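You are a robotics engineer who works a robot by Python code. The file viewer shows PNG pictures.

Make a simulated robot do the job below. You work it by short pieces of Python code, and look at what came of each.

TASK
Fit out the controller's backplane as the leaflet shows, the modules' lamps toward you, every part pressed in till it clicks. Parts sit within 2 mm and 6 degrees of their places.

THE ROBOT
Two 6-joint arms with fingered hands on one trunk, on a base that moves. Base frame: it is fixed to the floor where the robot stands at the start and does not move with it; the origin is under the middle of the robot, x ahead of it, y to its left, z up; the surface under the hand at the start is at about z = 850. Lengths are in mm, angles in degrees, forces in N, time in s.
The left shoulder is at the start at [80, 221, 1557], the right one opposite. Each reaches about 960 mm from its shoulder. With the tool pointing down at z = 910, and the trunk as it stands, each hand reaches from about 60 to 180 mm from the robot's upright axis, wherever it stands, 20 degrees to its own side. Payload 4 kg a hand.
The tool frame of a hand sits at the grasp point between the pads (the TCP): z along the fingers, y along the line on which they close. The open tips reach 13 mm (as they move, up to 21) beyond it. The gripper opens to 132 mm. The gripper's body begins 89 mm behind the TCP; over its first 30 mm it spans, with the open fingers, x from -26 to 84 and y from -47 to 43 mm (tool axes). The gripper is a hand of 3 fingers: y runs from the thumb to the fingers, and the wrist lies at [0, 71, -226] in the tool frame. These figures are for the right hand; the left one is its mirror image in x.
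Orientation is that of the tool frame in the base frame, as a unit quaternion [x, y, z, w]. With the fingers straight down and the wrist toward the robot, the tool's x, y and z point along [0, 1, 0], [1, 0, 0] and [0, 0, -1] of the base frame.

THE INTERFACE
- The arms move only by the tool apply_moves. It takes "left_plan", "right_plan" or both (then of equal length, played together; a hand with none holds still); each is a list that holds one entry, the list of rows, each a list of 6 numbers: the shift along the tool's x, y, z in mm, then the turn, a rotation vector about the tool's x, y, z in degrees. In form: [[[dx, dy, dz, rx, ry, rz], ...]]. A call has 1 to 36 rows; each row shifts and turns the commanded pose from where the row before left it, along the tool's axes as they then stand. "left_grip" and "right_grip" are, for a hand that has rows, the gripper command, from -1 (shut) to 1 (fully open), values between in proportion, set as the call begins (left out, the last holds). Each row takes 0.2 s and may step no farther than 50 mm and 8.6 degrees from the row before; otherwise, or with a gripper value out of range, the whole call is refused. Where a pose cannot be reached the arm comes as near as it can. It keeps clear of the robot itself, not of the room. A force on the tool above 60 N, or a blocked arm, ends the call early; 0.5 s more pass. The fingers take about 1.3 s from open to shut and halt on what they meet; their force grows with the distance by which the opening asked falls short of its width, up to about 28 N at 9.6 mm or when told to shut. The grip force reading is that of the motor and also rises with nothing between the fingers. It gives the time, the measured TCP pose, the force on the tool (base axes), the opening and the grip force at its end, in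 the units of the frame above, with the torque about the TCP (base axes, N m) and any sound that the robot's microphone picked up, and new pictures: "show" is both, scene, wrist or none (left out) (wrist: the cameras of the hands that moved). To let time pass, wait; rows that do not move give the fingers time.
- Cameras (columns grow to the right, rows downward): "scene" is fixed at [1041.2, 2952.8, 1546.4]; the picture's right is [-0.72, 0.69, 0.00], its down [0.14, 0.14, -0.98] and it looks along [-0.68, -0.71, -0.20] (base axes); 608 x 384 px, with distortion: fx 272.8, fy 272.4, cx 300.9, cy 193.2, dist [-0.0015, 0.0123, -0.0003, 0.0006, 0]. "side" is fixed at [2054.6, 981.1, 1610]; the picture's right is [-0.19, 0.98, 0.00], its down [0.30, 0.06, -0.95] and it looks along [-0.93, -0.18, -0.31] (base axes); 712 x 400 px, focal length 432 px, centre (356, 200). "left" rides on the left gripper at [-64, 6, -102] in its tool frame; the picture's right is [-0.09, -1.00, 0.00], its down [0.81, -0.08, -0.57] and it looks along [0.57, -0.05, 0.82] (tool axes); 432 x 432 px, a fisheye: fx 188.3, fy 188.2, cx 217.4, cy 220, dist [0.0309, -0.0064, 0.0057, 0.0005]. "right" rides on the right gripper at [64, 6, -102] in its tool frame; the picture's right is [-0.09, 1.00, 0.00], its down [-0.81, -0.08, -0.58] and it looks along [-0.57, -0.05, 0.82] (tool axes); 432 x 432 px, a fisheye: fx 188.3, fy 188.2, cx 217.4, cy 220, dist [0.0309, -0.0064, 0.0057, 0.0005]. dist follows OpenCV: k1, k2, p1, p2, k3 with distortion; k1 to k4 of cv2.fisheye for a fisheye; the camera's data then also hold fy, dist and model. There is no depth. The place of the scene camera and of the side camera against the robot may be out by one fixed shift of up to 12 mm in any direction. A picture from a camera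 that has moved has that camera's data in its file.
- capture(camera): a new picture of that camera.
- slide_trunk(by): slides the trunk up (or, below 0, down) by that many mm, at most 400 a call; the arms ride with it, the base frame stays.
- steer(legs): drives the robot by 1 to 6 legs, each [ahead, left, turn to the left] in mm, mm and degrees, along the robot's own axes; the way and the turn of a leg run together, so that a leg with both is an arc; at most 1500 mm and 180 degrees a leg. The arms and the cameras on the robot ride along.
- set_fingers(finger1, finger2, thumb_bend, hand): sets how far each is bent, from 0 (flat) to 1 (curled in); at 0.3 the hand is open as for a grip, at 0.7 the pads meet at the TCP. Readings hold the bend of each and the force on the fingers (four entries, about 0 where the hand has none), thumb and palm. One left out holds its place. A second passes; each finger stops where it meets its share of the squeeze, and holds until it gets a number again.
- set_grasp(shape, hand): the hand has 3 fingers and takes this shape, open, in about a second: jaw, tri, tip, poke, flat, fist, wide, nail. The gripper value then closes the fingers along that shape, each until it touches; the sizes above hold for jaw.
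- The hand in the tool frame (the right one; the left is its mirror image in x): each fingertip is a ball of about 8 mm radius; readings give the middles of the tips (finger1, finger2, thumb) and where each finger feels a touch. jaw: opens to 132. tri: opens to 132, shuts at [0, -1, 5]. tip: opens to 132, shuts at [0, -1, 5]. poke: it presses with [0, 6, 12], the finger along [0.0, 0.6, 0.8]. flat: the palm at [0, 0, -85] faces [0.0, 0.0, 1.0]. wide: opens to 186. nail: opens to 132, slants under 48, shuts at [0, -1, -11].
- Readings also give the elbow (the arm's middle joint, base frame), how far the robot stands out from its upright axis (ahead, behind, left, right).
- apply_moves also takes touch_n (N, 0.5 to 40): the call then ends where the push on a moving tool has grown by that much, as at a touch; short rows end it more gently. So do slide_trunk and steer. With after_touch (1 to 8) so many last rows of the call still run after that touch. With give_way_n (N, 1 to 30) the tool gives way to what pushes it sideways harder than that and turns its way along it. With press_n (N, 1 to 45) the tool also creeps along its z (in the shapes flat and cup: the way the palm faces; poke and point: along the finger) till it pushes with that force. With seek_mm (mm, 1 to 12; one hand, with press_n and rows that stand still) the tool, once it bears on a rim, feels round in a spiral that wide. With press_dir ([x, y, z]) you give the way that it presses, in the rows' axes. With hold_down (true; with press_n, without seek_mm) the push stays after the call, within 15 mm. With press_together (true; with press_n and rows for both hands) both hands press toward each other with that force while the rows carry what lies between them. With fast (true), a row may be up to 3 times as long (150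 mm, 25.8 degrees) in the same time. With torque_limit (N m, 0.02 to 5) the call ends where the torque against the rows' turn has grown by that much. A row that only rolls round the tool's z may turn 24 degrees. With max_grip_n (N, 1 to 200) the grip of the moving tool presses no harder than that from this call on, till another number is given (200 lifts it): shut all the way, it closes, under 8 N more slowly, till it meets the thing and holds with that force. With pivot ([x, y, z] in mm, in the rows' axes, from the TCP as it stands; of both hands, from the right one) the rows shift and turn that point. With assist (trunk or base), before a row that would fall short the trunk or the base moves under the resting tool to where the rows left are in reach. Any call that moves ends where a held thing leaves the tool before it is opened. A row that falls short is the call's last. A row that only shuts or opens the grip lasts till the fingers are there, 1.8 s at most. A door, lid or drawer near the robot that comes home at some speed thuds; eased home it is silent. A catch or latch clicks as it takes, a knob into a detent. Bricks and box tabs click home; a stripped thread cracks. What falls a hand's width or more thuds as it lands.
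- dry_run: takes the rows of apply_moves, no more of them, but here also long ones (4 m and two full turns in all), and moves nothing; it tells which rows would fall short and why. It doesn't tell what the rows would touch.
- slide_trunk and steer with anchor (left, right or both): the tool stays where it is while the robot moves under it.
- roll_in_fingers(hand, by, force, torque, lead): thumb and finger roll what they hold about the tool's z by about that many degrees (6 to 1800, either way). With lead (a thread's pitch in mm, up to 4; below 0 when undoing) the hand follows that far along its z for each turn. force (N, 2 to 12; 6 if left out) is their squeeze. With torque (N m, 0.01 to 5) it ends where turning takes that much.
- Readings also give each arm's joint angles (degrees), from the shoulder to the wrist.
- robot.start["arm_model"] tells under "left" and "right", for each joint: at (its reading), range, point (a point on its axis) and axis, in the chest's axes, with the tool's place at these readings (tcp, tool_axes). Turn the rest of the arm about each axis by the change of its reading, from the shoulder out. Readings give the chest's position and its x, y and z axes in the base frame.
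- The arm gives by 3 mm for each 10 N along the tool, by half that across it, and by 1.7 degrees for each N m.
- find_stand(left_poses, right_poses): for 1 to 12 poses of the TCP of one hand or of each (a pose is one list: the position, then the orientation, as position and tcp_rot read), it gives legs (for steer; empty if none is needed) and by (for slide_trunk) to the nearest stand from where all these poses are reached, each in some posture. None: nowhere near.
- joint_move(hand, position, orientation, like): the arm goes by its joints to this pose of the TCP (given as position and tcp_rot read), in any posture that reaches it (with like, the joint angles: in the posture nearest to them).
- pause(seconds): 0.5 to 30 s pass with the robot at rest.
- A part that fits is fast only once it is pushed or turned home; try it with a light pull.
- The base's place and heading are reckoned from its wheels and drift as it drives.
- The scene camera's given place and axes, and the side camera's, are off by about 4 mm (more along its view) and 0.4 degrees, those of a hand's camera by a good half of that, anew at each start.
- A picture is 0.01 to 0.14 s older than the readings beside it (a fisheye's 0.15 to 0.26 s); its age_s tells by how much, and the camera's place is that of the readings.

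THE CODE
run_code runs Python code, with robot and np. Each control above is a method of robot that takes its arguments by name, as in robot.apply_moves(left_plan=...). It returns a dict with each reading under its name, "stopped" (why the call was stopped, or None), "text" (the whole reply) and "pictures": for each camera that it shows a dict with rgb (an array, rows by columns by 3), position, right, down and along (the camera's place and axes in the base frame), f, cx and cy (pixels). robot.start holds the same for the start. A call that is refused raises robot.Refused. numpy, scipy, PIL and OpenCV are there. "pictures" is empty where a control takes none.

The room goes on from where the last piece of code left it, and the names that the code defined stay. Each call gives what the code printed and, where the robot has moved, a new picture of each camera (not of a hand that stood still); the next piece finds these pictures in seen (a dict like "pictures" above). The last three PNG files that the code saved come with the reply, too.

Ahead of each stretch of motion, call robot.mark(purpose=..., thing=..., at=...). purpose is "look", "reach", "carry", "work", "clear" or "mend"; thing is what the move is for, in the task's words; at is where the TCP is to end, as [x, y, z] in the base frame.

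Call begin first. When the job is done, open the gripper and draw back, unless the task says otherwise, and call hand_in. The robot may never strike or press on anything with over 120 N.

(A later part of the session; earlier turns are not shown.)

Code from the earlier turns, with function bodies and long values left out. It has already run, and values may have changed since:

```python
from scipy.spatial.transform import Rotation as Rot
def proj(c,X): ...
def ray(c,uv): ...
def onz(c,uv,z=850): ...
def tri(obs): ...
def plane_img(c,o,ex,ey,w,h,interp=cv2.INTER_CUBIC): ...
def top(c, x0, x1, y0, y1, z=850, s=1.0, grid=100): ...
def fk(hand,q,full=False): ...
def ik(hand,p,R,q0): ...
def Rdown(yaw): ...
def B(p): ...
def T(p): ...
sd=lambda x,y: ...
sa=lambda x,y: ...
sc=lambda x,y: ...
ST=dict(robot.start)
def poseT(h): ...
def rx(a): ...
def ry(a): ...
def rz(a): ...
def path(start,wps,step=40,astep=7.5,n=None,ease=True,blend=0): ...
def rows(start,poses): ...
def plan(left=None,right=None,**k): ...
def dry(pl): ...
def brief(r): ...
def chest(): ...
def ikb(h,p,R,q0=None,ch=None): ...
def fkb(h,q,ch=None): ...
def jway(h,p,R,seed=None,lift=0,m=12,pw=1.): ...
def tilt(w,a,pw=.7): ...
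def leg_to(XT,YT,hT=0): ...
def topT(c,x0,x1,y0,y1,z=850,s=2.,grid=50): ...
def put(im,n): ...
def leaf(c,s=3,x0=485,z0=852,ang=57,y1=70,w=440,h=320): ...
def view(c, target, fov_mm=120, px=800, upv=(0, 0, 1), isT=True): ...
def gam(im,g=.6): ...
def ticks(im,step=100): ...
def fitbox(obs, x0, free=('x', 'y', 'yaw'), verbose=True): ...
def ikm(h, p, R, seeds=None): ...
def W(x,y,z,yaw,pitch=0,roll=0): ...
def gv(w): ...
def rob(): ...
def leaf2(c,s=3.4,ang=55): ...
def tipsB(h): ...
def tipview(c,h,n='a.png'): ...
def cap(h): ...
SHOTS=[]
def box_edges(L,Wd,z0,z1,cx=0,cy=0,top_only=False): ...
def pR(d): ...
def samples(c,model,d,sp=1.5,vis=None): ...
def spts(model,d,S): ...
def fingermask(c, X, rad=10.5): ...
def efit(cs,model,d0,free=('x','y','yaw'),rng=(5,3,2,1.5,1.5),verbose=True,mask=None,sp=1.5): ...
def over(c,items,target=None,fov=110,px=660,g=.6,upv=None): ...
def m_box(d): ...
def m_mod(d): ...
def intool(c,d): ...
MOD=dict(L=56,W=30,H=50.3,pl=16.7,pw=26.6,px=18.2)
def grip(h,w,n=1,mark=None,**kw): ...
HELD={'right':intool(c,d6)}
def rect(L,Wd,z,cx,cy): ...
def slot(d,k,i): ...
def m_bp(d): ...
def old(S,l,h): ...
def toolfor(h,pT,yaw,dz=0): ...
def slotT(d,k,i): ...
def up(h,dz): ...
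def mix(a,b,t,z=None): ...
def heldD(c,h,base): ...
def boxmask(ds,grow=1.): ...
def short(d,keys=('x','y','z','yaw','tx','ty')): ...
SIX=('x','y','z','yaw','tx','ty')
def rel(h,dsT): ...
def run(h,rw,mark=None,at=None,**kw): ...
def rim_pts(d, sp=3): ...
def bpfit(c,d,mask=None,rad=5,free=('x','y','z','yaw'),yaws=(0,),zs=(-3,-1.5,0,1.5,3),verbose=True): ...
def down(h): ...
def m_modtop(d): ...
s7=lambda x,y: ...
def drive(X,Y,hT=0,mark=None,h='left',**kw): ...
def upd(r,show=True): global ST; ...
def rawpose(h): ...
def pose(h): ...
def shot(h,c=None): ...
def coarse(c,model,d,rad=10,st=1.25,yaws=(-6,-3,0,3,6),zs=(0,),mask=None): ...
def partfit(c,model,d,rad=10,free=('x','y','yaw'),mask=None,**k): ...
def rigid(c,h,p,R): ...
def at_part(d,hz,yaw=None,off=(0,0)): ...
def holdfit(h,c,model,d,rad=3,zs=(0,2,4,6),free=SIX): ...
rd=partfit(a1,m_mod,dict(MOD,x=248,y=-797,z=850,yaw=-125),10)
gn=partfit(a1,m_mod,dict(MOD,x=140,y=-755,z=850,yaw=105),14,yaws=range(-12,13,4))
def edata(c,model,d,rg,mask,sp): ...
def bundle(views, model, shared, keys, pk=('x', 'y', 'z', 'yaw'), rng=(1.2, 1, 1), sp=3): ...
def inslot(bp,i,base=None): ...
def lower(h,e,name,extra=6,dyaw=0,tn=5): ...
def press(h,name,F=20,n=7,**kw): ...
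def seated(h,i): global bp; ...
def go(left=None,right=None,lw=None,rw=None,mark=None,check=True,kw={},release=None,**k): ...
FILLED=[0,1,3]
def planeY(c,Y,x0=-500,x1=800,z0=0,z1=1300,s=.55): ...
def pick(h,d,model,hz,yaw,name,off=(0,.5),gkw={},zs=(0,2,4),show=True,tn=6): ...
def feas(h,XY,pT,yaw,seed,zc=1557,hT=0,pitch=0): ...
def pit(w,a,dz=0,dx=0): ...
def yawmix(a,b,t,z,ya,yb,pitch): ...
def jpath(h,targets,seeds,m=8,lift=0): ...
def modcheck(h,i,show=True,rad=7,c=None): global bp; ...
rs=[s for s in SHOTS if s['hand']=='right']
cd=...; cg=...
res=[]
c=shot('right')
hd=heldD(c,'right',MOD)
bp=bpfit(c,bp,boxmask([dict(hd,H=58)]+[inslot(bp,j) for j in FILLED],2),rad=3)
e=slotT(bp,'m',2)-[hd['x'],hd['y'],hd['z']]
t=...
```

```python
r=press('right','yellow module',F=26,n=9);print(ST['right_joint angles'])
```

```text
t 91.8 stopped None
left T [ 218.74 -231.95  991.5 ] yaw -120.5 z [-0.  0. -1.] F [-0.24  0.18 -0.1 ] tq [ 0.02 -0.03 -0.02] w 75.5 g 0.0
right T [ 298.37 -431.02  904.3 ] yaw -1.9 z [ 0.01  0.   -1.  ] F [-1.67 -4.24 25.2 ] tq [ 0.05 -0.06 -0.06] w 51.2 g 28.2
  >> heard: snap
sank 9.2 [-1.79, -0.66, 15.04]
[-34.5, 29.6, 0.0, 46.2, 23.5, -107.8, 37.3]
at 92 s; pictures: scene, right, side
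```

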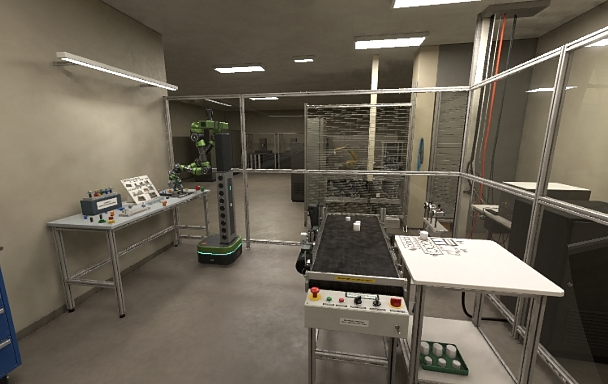

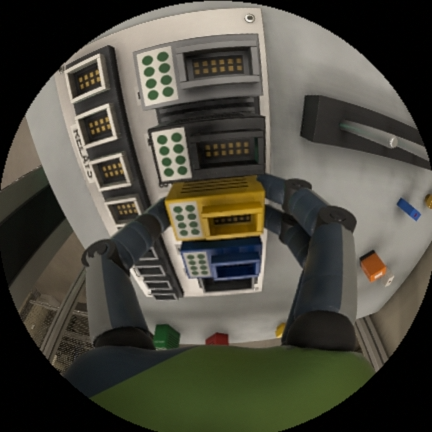

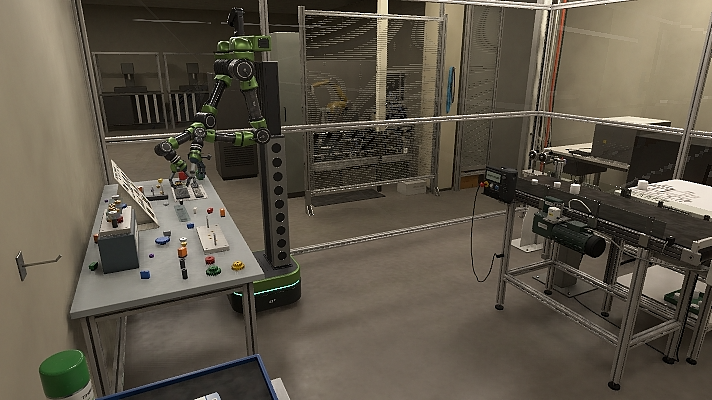

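```python
FILLED=[0,1,2,3]
def jseg(h,A,Bp,sa=None,sb=None,m=8,lift=0):
    q0,e0=ikb(h,*A,sa);q1,e1=ikb(h,*Bp,sb if sb is not None else q0);print('q',q0.round(),q1.round(),round(e0,1),round(e1,1))
    return [(lambda a:(a[0]+[0,0,lift*np.sin(np.pi*s)],a[1]))(fkb(h,q0+(q1-q0)*s)) for s in np.linspace(0,1,m+1)[1:]]
a=pose('right');w1=pit(a,3,25);w2=pit(a,14,60);hv=W(262,-785,965,140);tg=W(252,-799,938,145.5)
wp=[w1,w2]+jseg('right',w2,hv,None,[0,-10,0,110,-30,-80,-140])+[tg]
print([(T(p).round().tolist(),round(np.degrees(np.arccos(-R[2,2])))) for p,R in wp])
```

```text
q [ -38.   18.    0.   75.   18. -113.   44.] [  -0.  -14.    0.  111.  -27.  -67. -136.] 0.0 0.0
[([298.0, -431.0, 929.0], 4), ([298.0, -431.0, 964.0], 15), ([333.0, -447.0, 960.0], 25), ([355.0, -470.0, 961.0], 34), ([363.0, -500.0, 965.0], 40), ([357.0, -537.0, 965.0], 41), ([341.0, -585.0, 962.0], 37), ([318.0, -642.0, 957.0], 29), ([291.0, -710.0, 956.0], 16), ([262.0, -785.0, 965.0], 0), ([252.0, -799.0, 938.0], 0)]
at 92 s; pictures: none, as the robot has not moved
```

```python
w2=pit(a,17,76);wm=W(320,-620,980,100,4)
wp=[w1,pit(a,10,50),w2]+jseg('right',w2,wm,None,[-20,5,0,90,-40,-100,-90],m=6,lift=4)+[hv,tg]
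print([(T(p).round().tolist(),round(np.degrees(np.arccos(-R[2,2])))) for p,R in wp])
r=go(right=wp,rw=74,release='right',mark=('reach','red module'),astep=8,blend=.3)
if r:
    c=shot('right')
    rd=partfit(c,m_mod,dict(rd,x=252,y=-799),8,('x','y','z','yaw'),yaws=(-3,0,3),zs=(-2,0,2));print(intool(c,rd)[0])
    put(over(c,[(m_mod,rd)]),'a.png')
```

```text
q [ -39.   17.    0.   80.   16. -114.   45.] [ -27.    6.    0.   93.  -41. -105.  -80.] 0.0 0.0
[([298.0, -431.0, 929.0], 4), ([298.0, -431.0, 954.0], 11), ([298.0, -431.0, 980.0], 18), ([326.0, -446.0, 981.0], 24), ([343.0, -465.0, 982.0], 28), ([349.0, -490.0, 982.0], 27), ([346.0, -524.0, 979.0], 23), ([336.0, -567.0, 977.0], 14), ([320.0, -620.0, 980.0], 4), ([262.0, -785.0, 965.0], 0), ([252.0, -799.0, 938.0], 0)]
t 97.4 stopped None
left T [ 219.86 -232.79  990.2 ] yaw -120.3 z [-0.  0. -1.] F [ 0.2 -0.9  0.2] tq [-0.02  0.01 -0.02] w 75.5 g 0.1
right T [ 253.58 -799.39  938.2 ] yaw 145.4 z [-0.   -0.01 -1.  ] F [ 0.2 -0.4 -0.2] tq [-0.03 -0.    0.01] w 73.4 g 0.2
fit {'x': 255.2, 'y': -798.92, 'z': 848.39, 'yaw': -123.82}
[-1.55 -1.49 89.58]
at 97 s; pictures: scene, right, side, a.png
```

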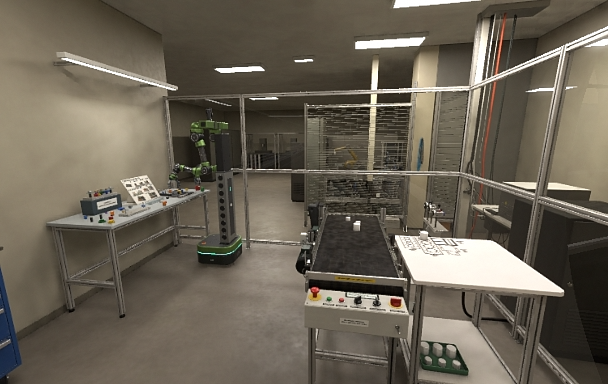

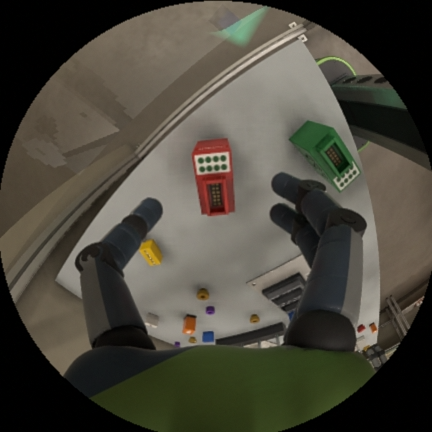

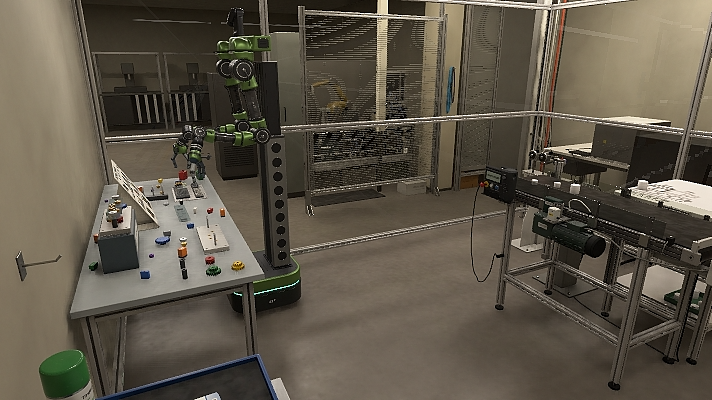

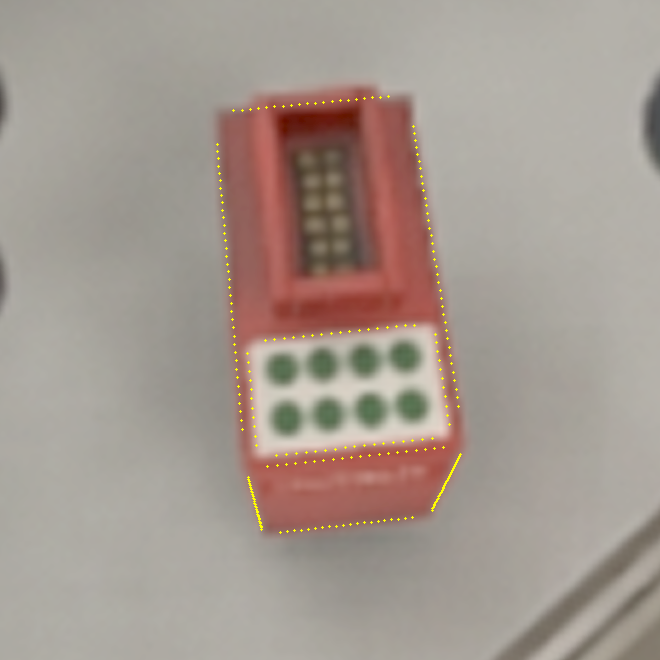

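```python
def pick(h,d,model,hz,yaw,name,off=(0,.5),gkw={},zs=(0,2,4),show=True,tn=6,w=None):
    tg=at_part(d,hz,yaw,off);a=pose(h)
    r=go(**{h:[mix(a,tg,1,a[0][2]-.35*(a[0][2]-tg[0][2])),tg],h[0]+'w':w},mark=('reach',name),step=12,kw=dict(touch_n=tn))
    if not r or r['stopped']: return None,None
    grip(h,None,**gkw);c=shot(h);e=holdfit(h,c,model,d,zs=zs)
    if show: put(over(c,[(model,e)],fov=110 if d['L']>40 else 70),'a.png')
    return c,e
c_red_hover=c;rd_h=rd
c,e=pick('right',dict(rd,z=849.5),m_mod,42,rd['yaw']+270,'red module',w=54)
```

```text
t 99.7 stopped None
left T [ 219.8  -232.87  990.2 ] yaw -120.3 z [-0.  0. -1.] F [-0.14 -0.52  0.4 ] tq [-0.01 -0.   -0.01] w 75.5 g 0.0
right T [ 252.36 -801.85  890.7 ] yaw 146.4 z [ 0.  0. -1.] F [ 0.84 -0.38  0.1 ] tq [-0.01 -0.    0.  ] w 54.5 g 0.1
t 101.5 stopped None
left T [ 219.88 -232.93  990.2 ] yaw -120.3 z [-0.  0. -1.] F [ 0.54  0.22 -0.1 ] tq [0.05 0.02 0.  ] w 75.5 g 0.1
right T [ 252.44 -801.91  890.4 ] yaw 146.4 z [ 0.  0. -1.] F [-0.22 -0.46 -0.2 ] tq [0.   0.04 0.02] w 27.8 g 28.6
[[11.0, 20.3, 5.7], [-12.0, 19.9, 5.0], [0.6, -20.3, 1.2]] [12.7, 13.1, 0.0, 0.1, 25.7, 0.1] [[12.2, 16.1, 5.4], [-11.2, 14.8, 4.6], [-0.3, -14.7, 3.1]]
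right held {'x': 255.55, 'y': -799.26, 'z': 850.52, 'yaw': -124.6, 'tx': 1.16, 'ty': -0.19} [-3.87 -1.49 41.74]
at 102 s; pictures: scene, right, side, a.png
```

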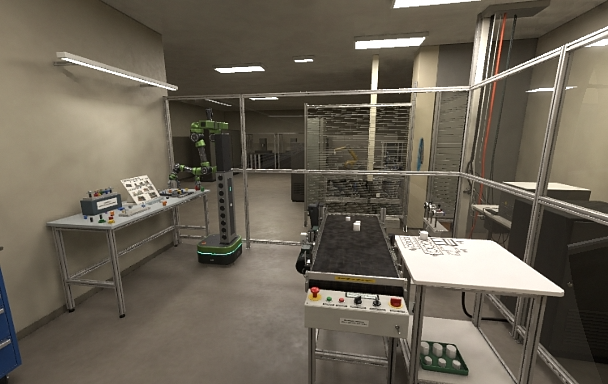

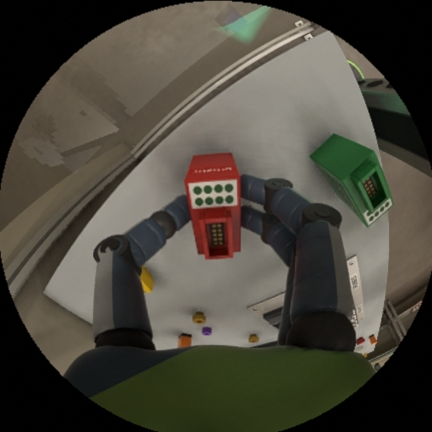

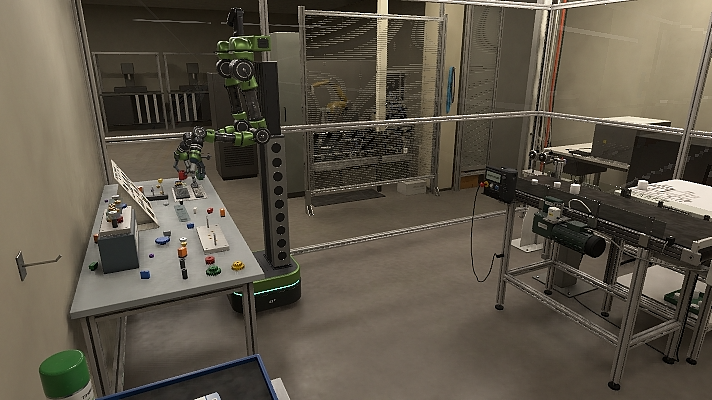

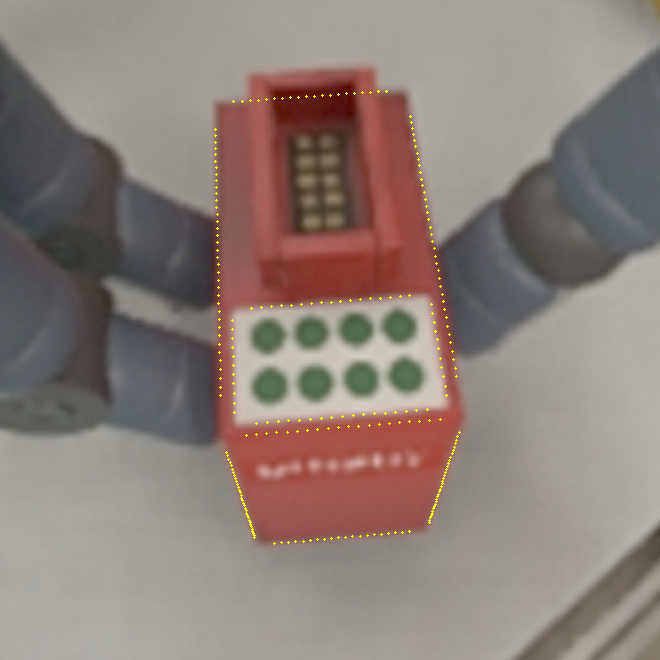

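```python
a=pose('right');tg=toolfor('right',slotT(bp,'m',5),180+bp['yaw'],9)
r=go(right=[up('right',30),mix(a,tg,.2,945),mix(a,tg,.9,950),tg],mark=('carry','red module'),blend=.7,step=35)
if r: c,hd,e=modcheck('right',5)
```

```text
t 104.4 stopped None
left T [ 219.86 -232.29  990.  ] yaw -120.3 z [-0.  0. -1.] F [0.26 0.68 1.2 ] tq [-0.01  0.02  0.  ] w 75.5 g 0.0
right T [ 295.55 -551.3   924.1 ] yaw 90.1 z [ 0.01  0.02 -1.  ] F [ 0.48 -0.36 -0.6 ] tq [-0.05  0.01  0.04] w 27.8 g 28.2
bp {'x': 301.25, 'y': -451.58, 'z': 874.89, 'yaw': -1.05} coarse (np.float64(3.229378390402111), array([3., 0., 0.]), 0)
held {'x': 298.39, 'y': -552.73, 'z': 882.87, 'yaw': 179.07, 'tx': 1.94, 'ty': -0.24} [-3.41 -2.32 41.16] was [-3.87 -1.49 41.74]
to go [ 1.02  1.15 -7.97] yaw -0.13160378822675511
at 104 s; pictures: scene, right, side, a.png
```

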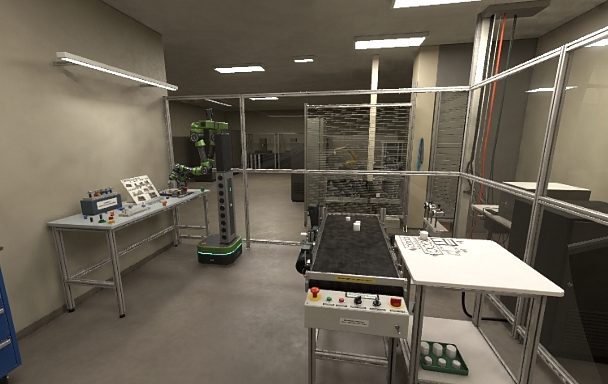

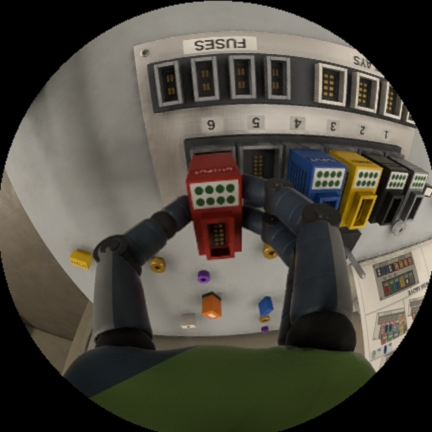

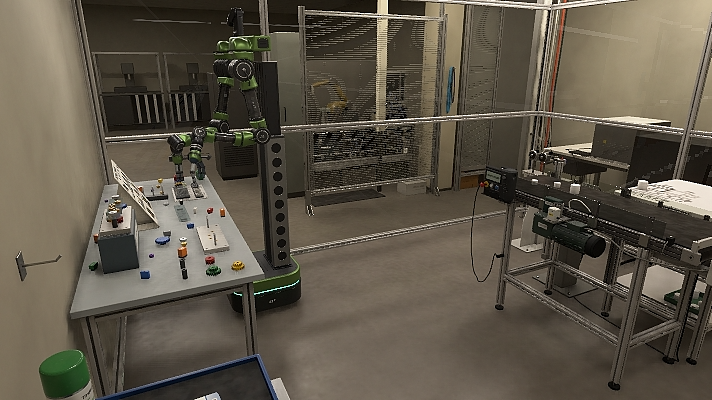

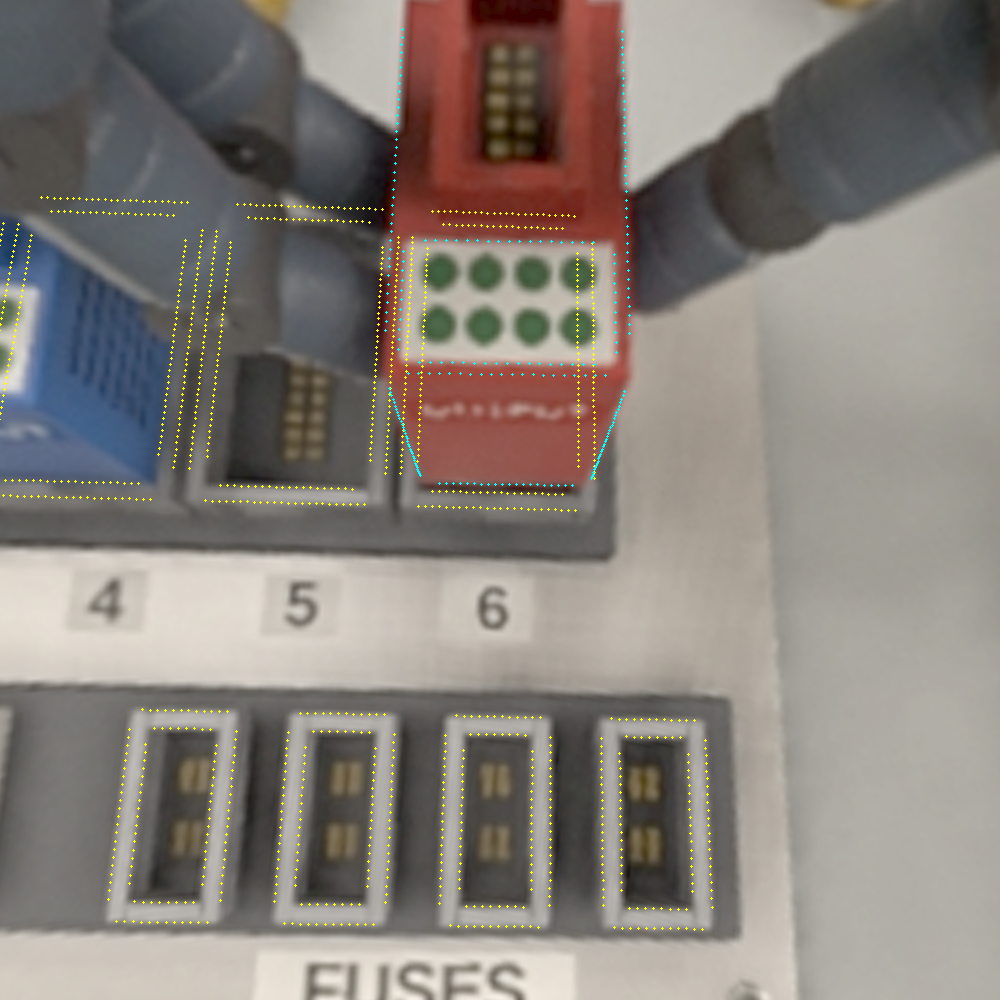

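```python
def lower2(h,pT,yaw,name,extra=6,tn=5,h0=4.):
    a=pose(h);cur=T(a[0]+a[1]@HELD[h][0]);gap=cur[2]-pT[2];g=min(gap,h0)
    t1=toolfor(h,pT,yaw,g);ps=[mix(a,t1,.6),t1] if gap-g>3 else [t1]
    n=int(np.ceil((g+extra)/2));ps+=[toolfor(h,pT,yaw,g-(g+extra)*(i+1)/n) for i in range(n)]
    r=run(h,rows(a,ps),mark=('carry',name),at=ps[-1][0],touch_n=tn);print('went down %.1f of gap %.1f'%(a[0][2]-rawpose(h)[0][2],gap));return r
r=lower2('right',slotT(bp,'m',5),180+bp['yaw'],'red module')
r=press('right','red module',F=26,n=9)
```

```text
t 106.6 stopped stopped in row 7 (right hand): the force on the tool changed by as much as was asked; the commanded pose now lies on the row's line, as far along as the tool got
left T [ 220.24 -232.45  990.  ] yaw -120.3 z [-0.  0. -1.] F [-0.16  0.12  0.2 ] tq [0.02 0.01 0.02] w 75.5 g 0.0
right T [ 294.23 -551.06  913.1 ] yaw 89.7 z [ 0.01  0.05 -1.  ] F [ 0.24 -0.68 -0.8 ] tq [-0.06  0.01 -0.05] w 27.9 g 28.3
  >> stopped in row 7 (right hand): the force on the tool changed by as much as was asked; the commanded pose now lies on the row's line, as far along as the tool got
went down 10.9 of gap 8.0
t 108.6 stopped None
left T [ 218.48 -231.63  990.5 ] yaw -120.5 z [-0.  0. -1.] F [-0.66  0.12 -1.3 ] tq [ 0.02 -0.   -0.02] w 75.5 g 0.0
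right T [ 294.13 -550.36  903.1 ] yaw 89.6 z [ 0.02  0.05 -1.  ] F [-3.17 -5.74 24.1 ] tq [-0.06  0.04 -0.04] w 30.2 g 27.7
  >> heard: snap
sank 10.0 [-4.01, -1.07, 14.07]
at 109 s; pictures: scene, right, side
```

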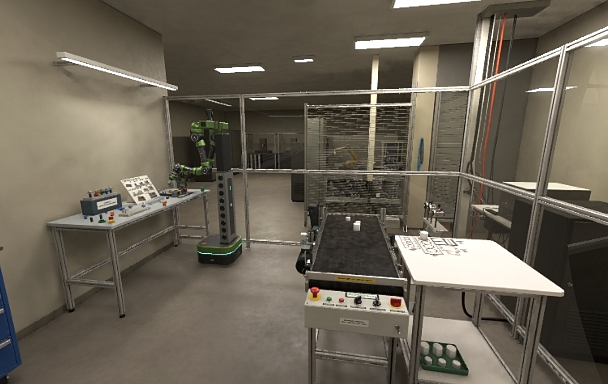

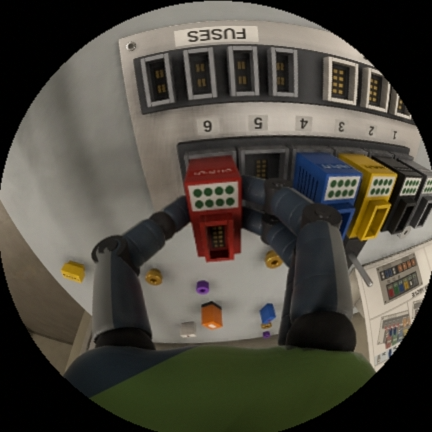

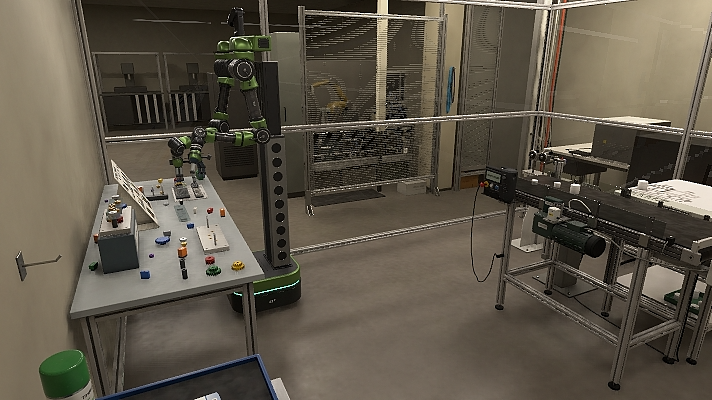

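```python
FILLED=[0,1,2,3,5]
a=pose('right');tg=W(157,-750,938,100)
r=go(right=[up('right',35),mix(a,tg,.08,955)],rw=48,release='right',mark=('clear','red module'),step=25)
a=pose('right')
r=go(right=[mix(a,tg,.85,960),tg],rw=80,mark=('reach','green module'),blend=.5)
c=shot('right')
gn=partfit(c,m_mod,dict(gn,x=157,y=-750),8,('x','y','z','yaw'),yaws=(-3,0,3),zs=(-2,0,2));print(intool(c,gn)[0])
put(over(c,[(m_mod,gn)]),'a.png')
```

```text
t 110.3 stopped None
left T [ 221.34 -232.15  990.3 ] yaw -120.3 z [-0.  0. -1.] F [-0.5  0.5 -0.5] tq [-0.02 -0.01 -0.02] w 75.5 g 0.1
right T [ 282.75 -567.58  955.7 ] yaw 90.5 z [ 0.01  0.06 -1.  ] F [0.32 0.26 0.5 ] tq [-0.    0.01  0.  ] w 48.1 g 0.1
t 112.3 stopped None
left T [ 221.04 -232.55  990.5 ] yaw -120.3 z [-0.  0. -1.] F [-0.3  0.1  0. ] tq [ 0.03 -0.02  0.03] w 75.5 g 0.1
right T [ 156.55 -748.29  938.9 ] yaw 100.2 z [-0.   -0.01 -1.  ] F [0.12 0.66 0.6 ] tq [-0.02  0.03 -0.04] w 78.6 g 0.0
fit {'x': 157.02, 'y': -749.85, 'z': 849.85, 'yaw': 100.24}
[-0.39 -0.7  89.58]
at 112 s; pictures: scene, right, side, a.png
```

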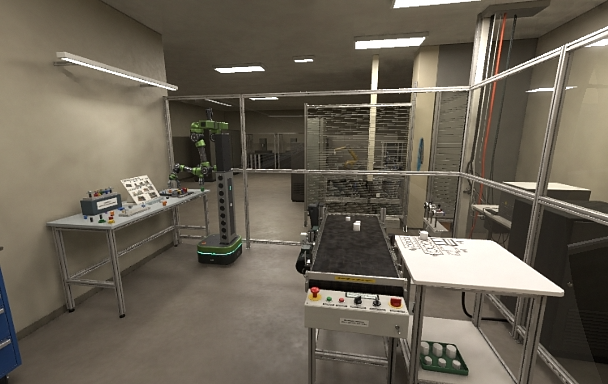

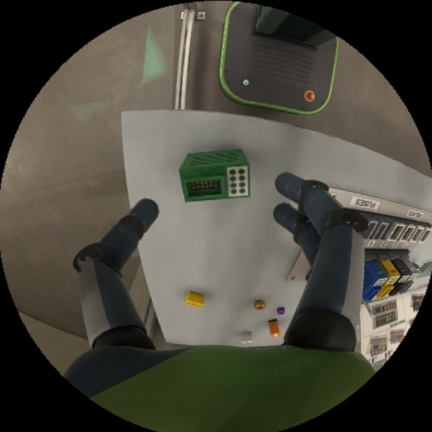

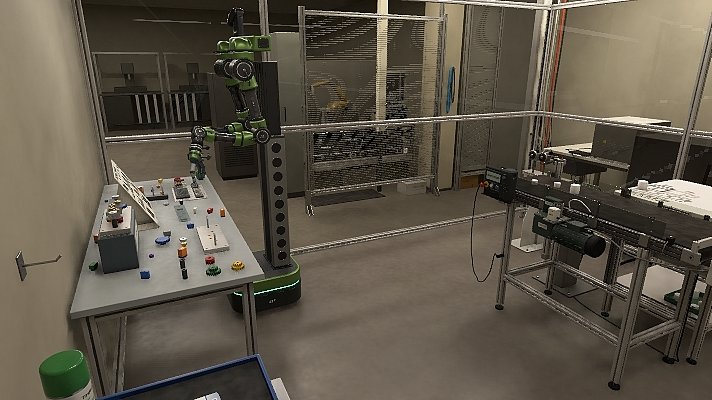

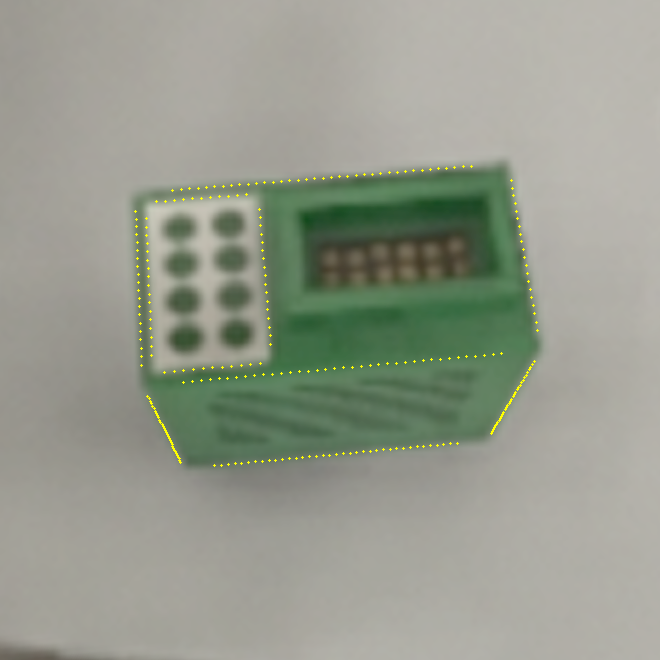

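```python
def pick(h,d,model,hz,yaw,name,off=(0,.5),gkw={},zs=(0,2,4),show=True,tn=6,w=None,tol=1.3,hfree=SIX):
    tg=at_part(d,hz,yaw,off);a=pose(h)
    r=go(**{h:[mix(a,tg,1,a[0][2]-.35*(a[0][2]-tg[0][2])),tg],h[0]+'w':w},mark=('reach',name),step=12,kw=dict(touch_n=tn))
    if not r or r['stopped']: return None,None
    c=shot(h);d=partfit(c,model,d,4,('x','y','z','yaw'),yaws=(0,),zs=(-2,0,2),st=1);o=intool(c,d)[0];print('before closing',o)
    if np.abs(o[:2]).max()>7:
        put(over(c,[(model,d)],fov=120),'a.png');return None,d
    if abs(o[0]-off[0])>tol or abs(o[1]-off[1])>2.5:
        run(h,[[float(o[0]-off[0]),float(o[1]-off[1]),0,0,0,0]],mark=('reach',name))
    grip(h,None,**gkw);c=shot(h);e=holdfit(h,c,model,d,zs=zs,free=hfree)
    if show: put(over(c,[(model,e)],fov=110 if d['L']>40 else 70),'a.png')
    return c,e
c,e=pick('right',gn,m_mod,42,gn['yaw'],'green module')
```

```text
t 115.3 stopped None
left T [ 221.02 -231.41  991.7 ] yaw -120.3 z [-0.  0. -1.] F [0.54 0.22 0.3 ] tq [-0.   -0.02  0.  ] w 75.5 g 0.0
right T [ 156.94 -752.45  891.  ] yaw 100.2 z [-0.   -0.01 -1.  ] F [-0.38 -0.84 -0.4 ] tq [-0.02 -0.01 -0.01] w 78.6 g 0.1
fit {'x': 155.86, 'y': -749.34, 'z': 850.9, 'yaw': 100.43}
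before closing [ 0.16  2.82 40.42]
t 117.1 stopped None
left T [ 221.02 -231.41  991.7 ] yaw -120.3 z [-0.  0. -1.] F [-0.88  0.16  0.5 ] tq [-0.01  0.01  0.02] w 75.5 g 0.1
right T [ 156.78 -752.33  890.6 ] yaw 100.2 z [-0.   -0.01 -1.  ] F [-0.64 -0.02  0.7 ] tq [0.01 0.02 0.  ] w 50.7 g 27.7
[[11.7, 33.4, 5.7], [-11.9, 33.9, 4.8], [-0.1, -32.5, 2.9]] [14.2, 14.2, 0.0, 0.1, 28.6, 0.1] [[11.5, 28.7, 5.1], [-10.8, 28.8, 5.5], [-0.1, -27.5, 2.6]]
right held {'x': 156.14, 'y': -751.9, 'z': 851.72, 'yaw': 99.68, 'tx': 0.11, 'ty': 1.14} [ 0.24  0.12 39.25]
at 117 s; pictures: scene, right, side, a.png
```

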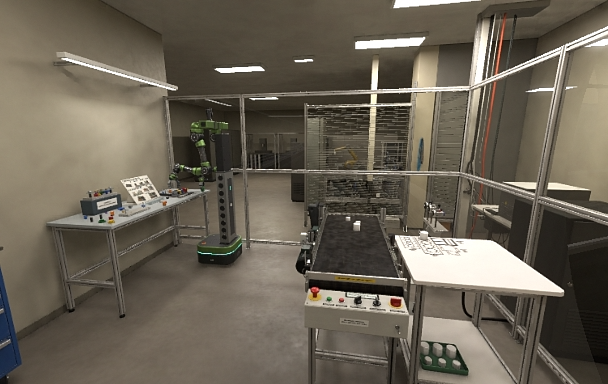

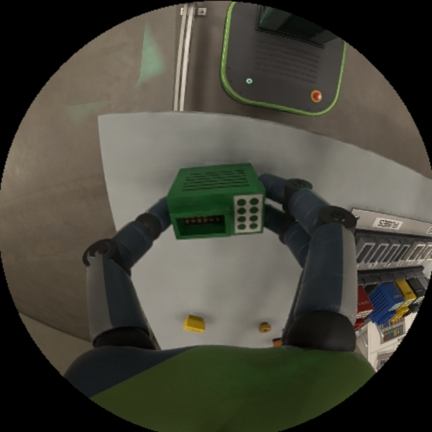

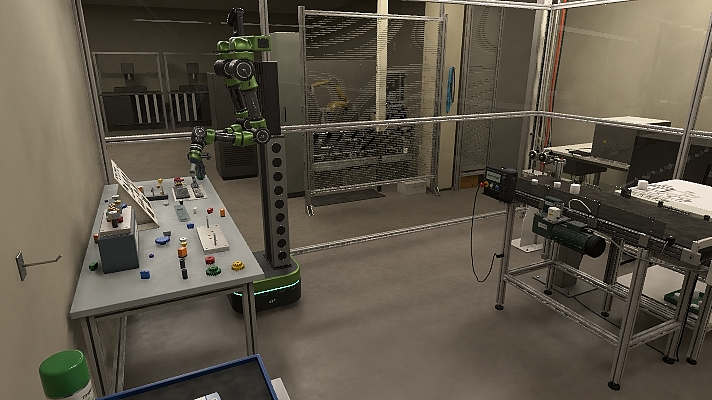

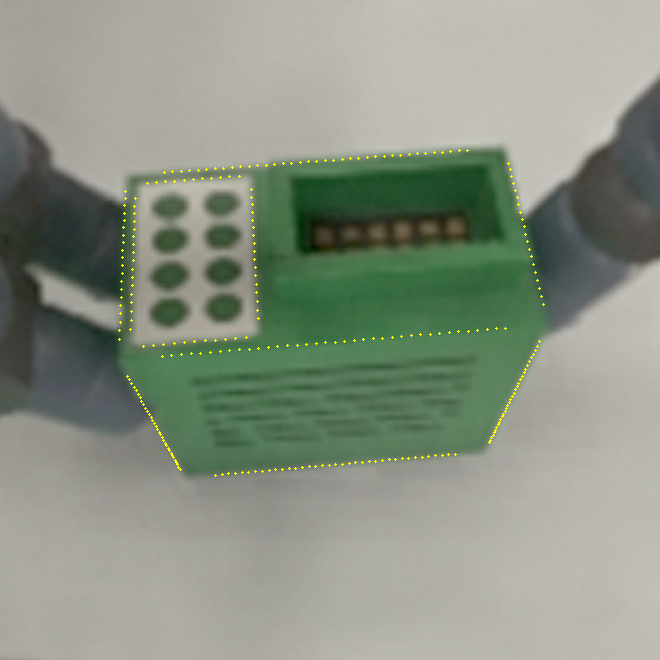

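```python
a=pose('right');tg=toolfor('right',slotT(bp,'m',4),180+bp['yaw'],8)
r=go(right=[up('right',30),mix(a,tg,.3,975),mix(a,tg,.8,982),(tg[0]+[0,0,58],tg[1]),tg],mark=('carry','green module'),blend=.4,step=30)
def modcheck2(h,i,rad=6):
    global bp
    c=shot(h);hd=heldD(c,h,MOD)
    bp=bpfit(c,bp,boxmask([dict(hd,H=58)]+[inslot(bp,j) for j in FILLED],2.5),rad=rad)
    e=slotT(bp,'m',i)-[hd['x'],hd['y'],hd['z']];print('to go',e,short(hd))
    put(over(c,[(m_bp,bp),(m_mod,hd)],target=slotT(bp,'m',i)+[-30,0,0],fov=190,px=1000,upv=T(-c['tool'][1][:,0]*(1 if h=='right' else -1))),'a.png')
    return c,hd,e
if r: c,hd,e=modcheck2('right',4)
```

```text
t 120.6 stopped None
left T [ 221.24 -230.95  991.4 ] yaw -120.3 z [-0.  0. -1.] F [0.6 0.3 0.4] tq [ 0.   -0.03  0.  ] w 75.5 g 0.0
right T [ 300.08 -510.85  923.3 ] yaw 179.2 z [-0.02  0.   -1.  ] F [-0.06 -0.08 -1.6 ] tq [ 0.01  0.   -0.01] w 50.8 g 28.4
bp {'x': 299.13, 'y': -450.33, 'z': 871.06, 'yaw': -1.23} coarse (np.float64(2.612587615771413), array([-2.,  1., -3.]), 0)
to go [ -1.66   0.67 -13.55] {'x': 299.51, 'y': -510.98, 'z': 884.61, 'yaw': 178.65, 'tx': -0.25, 'ty': -0.16}
at 121 s; pictures: scene, right, side, a.png
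```

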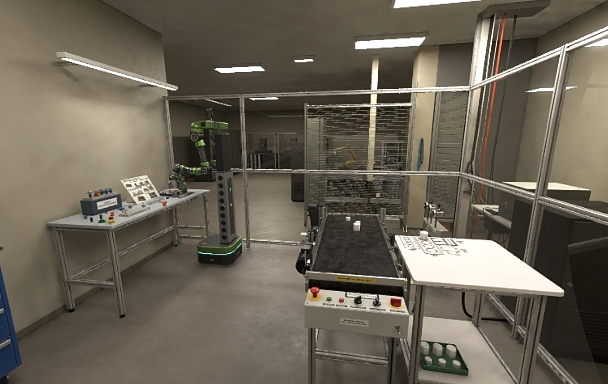

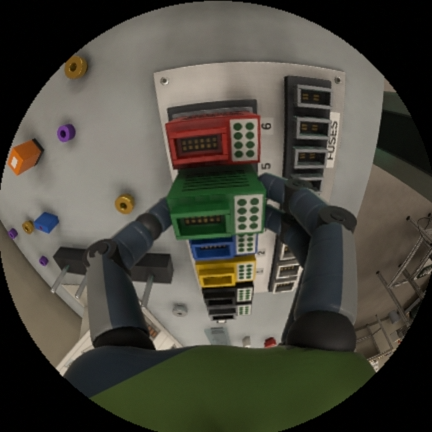

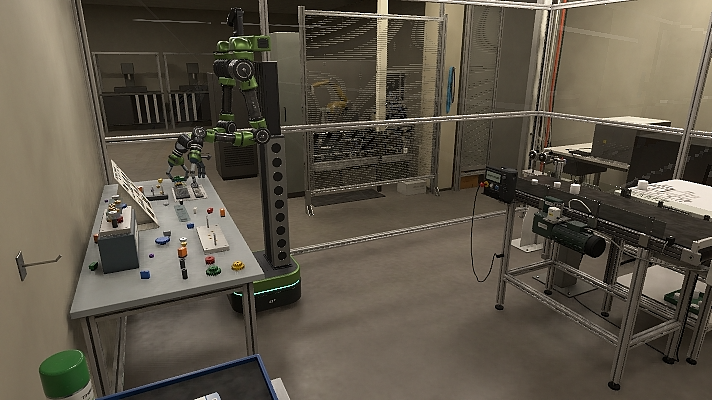

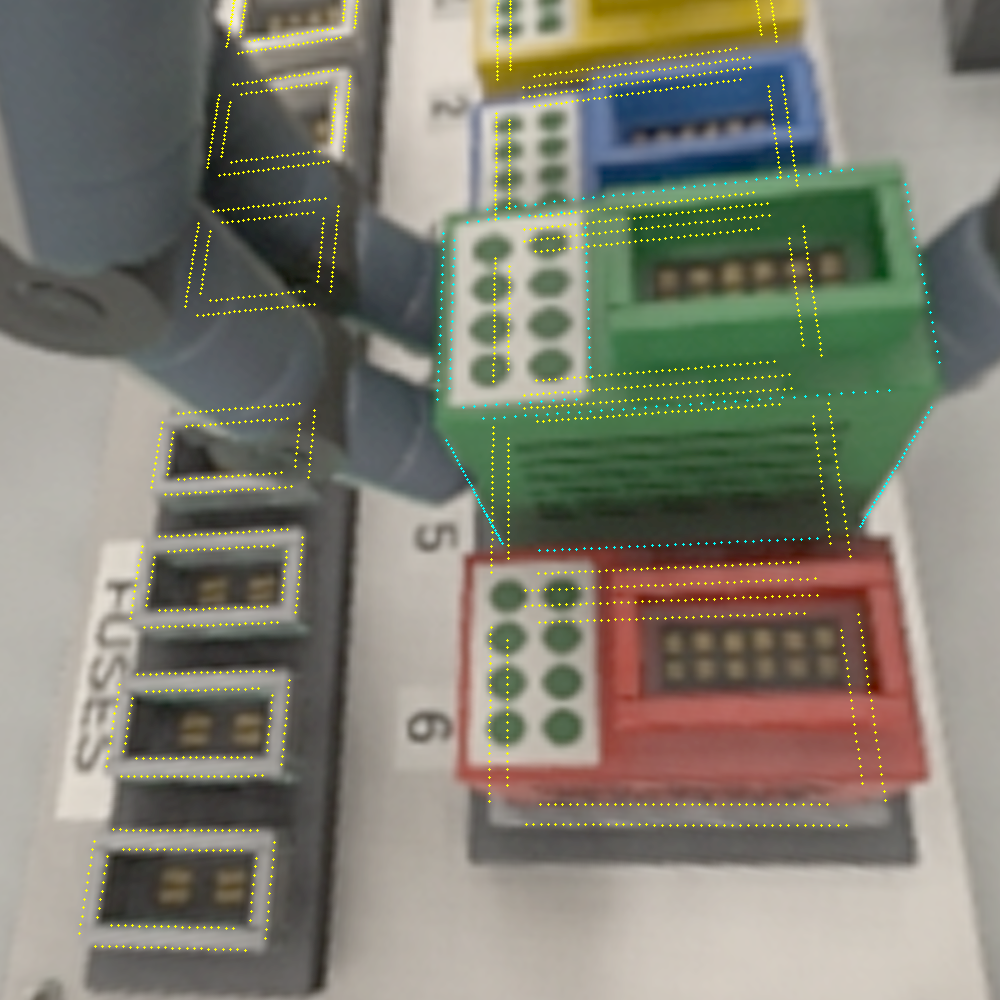

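```python
t=partfit(c,m_modtop,dict(inslot(bp,5),H=50.3),3,('x','y','z'),mask=boxmask([dict(hd,H=58)],1),yaws=(0,),zs=(-1,0,1,2,3),st=1);dd=slotT(bp,'m',5)-[t['x'],t['y'],t['z']];print(dd)
pT=slotT(bp,'m',4)-np.array([dd[0],dd[1],dd[2]-10])*.5
if np.abs(dd[:2]).max()<2:
    r=lower2('right',pT,180+bp['yaw'],'green module')
    r=press('right','green module',F=26,n=9)
```

```text
fit {'x': 296.92, 'y': -552.81, 'z': 861.31, 'yaw': 178.77}
[0.07 2.5  9.75]
at 121 s; pictures: none, as the robot has not moved
```

```python
COL=dict(cx=-8.7,cL=34,cW=18,cH=8,ciL=28,ciW=12)
def m_collar(d):
    z=d['H']+d['cH']
    return [e for e in box_edges(d['cL'],d['cW'],d['H'],z,cx=d['cx'])]+rect(d['ciL'],d['ciW'],z,d['cx'],0)
def colmask(d):
    p,R=pR(d);q=p+R@np.array([d['cx'],0,d['H']]);return dict(d,x=q[0],y=q[1],z=q[2],L=d['cL']-1.2,W=d['cW']-1.2,H=d['cH']-.6)
def lamps(d):
    Ed=[]
    return Ed
def m_mod2(d): return m_mod(d)+m_collar(d)
def m_top2(d): return m_modtop(d)+m_collar(d)
rs=[s for s in SHOTS if s['hand']=='right']
c_redin=[s for s in rs if abs(T(s['tool'][0])[1]+801.9)<2.5 and s['tool'][0][2]<900][-1]
c_gnin=[s for s in rs if abs(T(s['tool'][0])[1]+752.3)<2 and s['tool'][0][2]<900][-1]
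V=[(c_redin,dict(x=255.55,y=-799.26,z=850.52,yaw=-124.6,tx=1.16,ty=-.19)),(c_gnin,dict(x=156.14,y=-751.9,z=851.72,yaw=99.68,tx=.11,ty=1.14)),(cg,dict(x=584.27,y=-779.8,z=852.33,yaw=-33.62,tx=-.43,ty=-.86)),(c_red_hover,dict(short(rd_h),tx=0,ty=0))]
V=[(s,p,boxmask([colmask(dict(MOD,**COL,**p))],0)) for s,p in V]
sh,ps=bundle(V,m_mod2,dict(MOD,**COL),['cx','cL','cW','cH','ciL','ciW','H','W','pl','pw','px'],pk=SIX,rng=(2,1.5,1.2,1),sp=1.5)
put(np.hstack([over(v[0],[(m_mod2,dict(sh,**p))],fov=85,px=600) for v,p in zip(V[:3],ps)]),'a.png');print([intool(v[0],dict(sh,**p))[0] for v,p in zip(V,ps)])
```

```text
{'cx': -8.32, 'cL': 34.0, 'cW': 18.2, 'cH': 7.37, 'ciL': 28.39, 'ciW': 12.55, 'H': 51.34, 'W': 30.02, 'pl': 16.72, 'pw': 26.57, 'px': 18.31} 0.137
[{'x': 255.7, 'y': -799.1, 'z': 849.57, 'yaw': -124.61, 'tx': 1.17, 'ty': -0.04}, {'x': 156.44, 'y': -751.86, 'z': 850.7, 'yaw': 99.68, 'tx': -0.21, 'ty': 1.04}, {'x': 584.56, 'y': -779.59, 'z': 851.16, 'yaw': -33.68, 'tx': -0.1, 'ty': -1.02}, {'x': 255.35, 'y': -798.98, 'z': 847.08, 'yaw': -123.97, 'tx': 0.15, 'ty': -0.18}]
[array([-4.09, -1.54, 42.69]), array([-0.07,  0.1 , 40.28]), array([-0.01, -0.42, 40.74]), array([-1.59, -1.64, 90.88])]
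at 121 s; pictures: a.png
```

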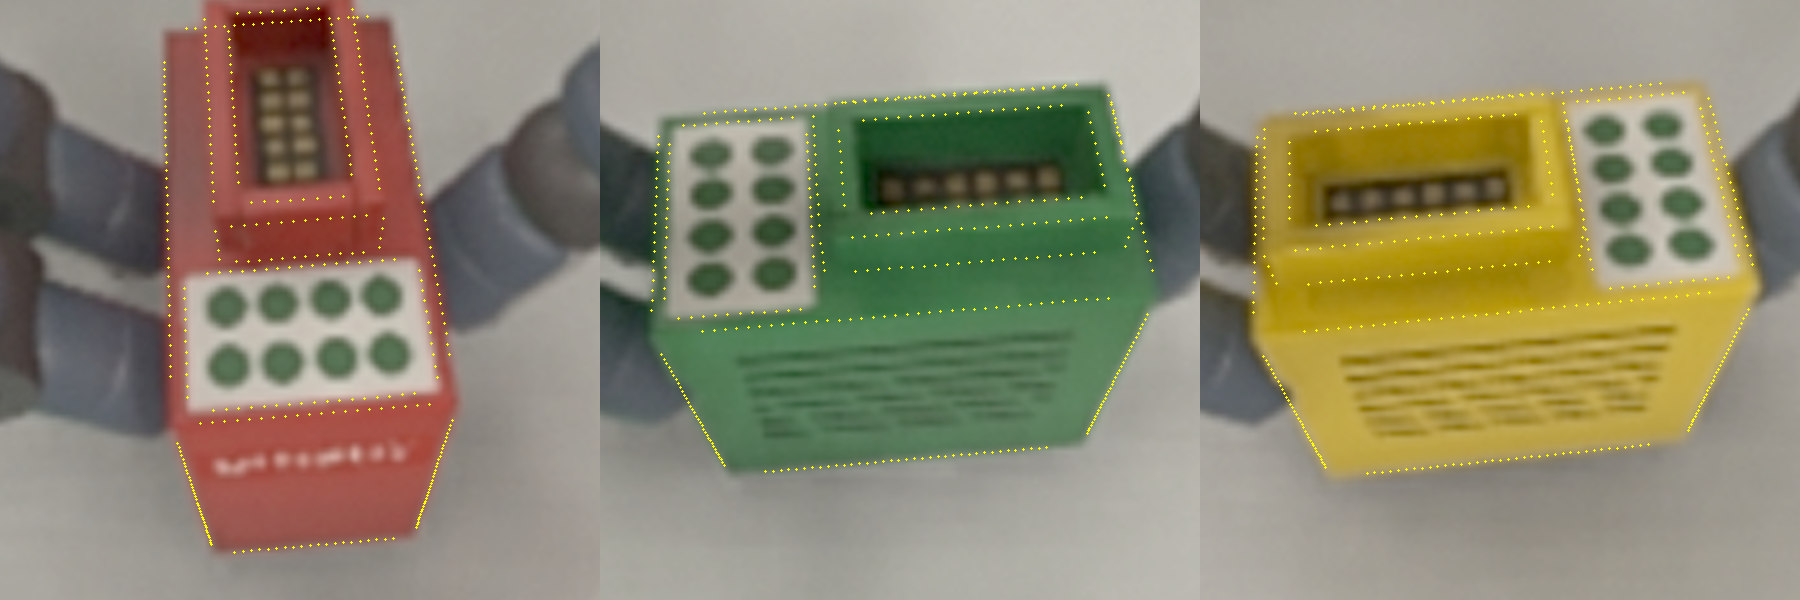

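```python
V=[(v[0],p,v[2]) for v,p in zip(V,ps)]
sh,ps=bundle(V,m_mod2,dict(sh,cx=-9.6,ciL=26.5,cL=32.5),['cx','cL','cW','cH','ciL','ciW','H','W','pl','pw','px'],pk=SIX,rng=(1.5,1.2,1,1),sp=1.5)
put(np.hstack([over(v[0],[(m_mod2,dict(sh,**p))],fov=85,px=600) for v,p in zip(V[:3],ps)]),'a.png')
MOD2={k:sh[k] for k in list(MOD)+list(COL)}
def inslot2(bp,i): 
    q=slotT(bp,'m',i);return dict(MOD2,x=q[0],y=q[1],z=q[2]-10.5,yaw=180+bp['yaw'])
t=partfit(c,m_top2,inslot2(bp,5),4,('x','y','z'),mask=boxmask([dict(hd,H=58),colmask(inslot2(bp,5))],0),yaws=(0,),zs=(-2,-1,0,1,2,3,4),st=.8);dd=slotT(bp,'m',5)-[t['x'],t['y'],t['z']];print(dd)
put(np.hstack([over(c,[(m_top2,t)],fov=100,px=700,upv=(0,1,0)),over(c,[(m_top2,inslot2(bp,5))],fov=100,px=700,upv=(0,1,0))]),'b.png')
```

```text
{'cx': -9.11, 'cL': 32.66, 'cW': 18.3, 'cH': 7.31, 'ciL': 26.72, 'ciW': 12.57, 'H': 51.31, 'W': 30.05, 'pl': 16.74, 'pw': 26.58, 'px': 18.34} 0.143
[{'x': 255.71, 'y': -799.09, 'z': 849.55, 'yaw': -124.62, 'tx': 1.17, 'ty': -0.08}, {'x': 156.46, 'y': -751.84, 'z': 850.65, 'yaw': 99.77, 'tx': -0.19, 'ty': 0.96}, {'x': 584.57, 'y': -779.61, 'z': 851.2, 'yaw': -33.7, 'tx': -0.13, 'ty': -1.06}, {'x': 255.36, 'y': -798.97, 'z': 846.96, 'yaw': -123.97, 'tx': 0.13, 'ty': -0.22}]
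fit {'x': 297.04, 'y': -549.87, 'z': 860.83, 'yaw': 178.77}
[-0.05 -0.44 10.24]
at 121 s; pictures: a.png, b.png
```

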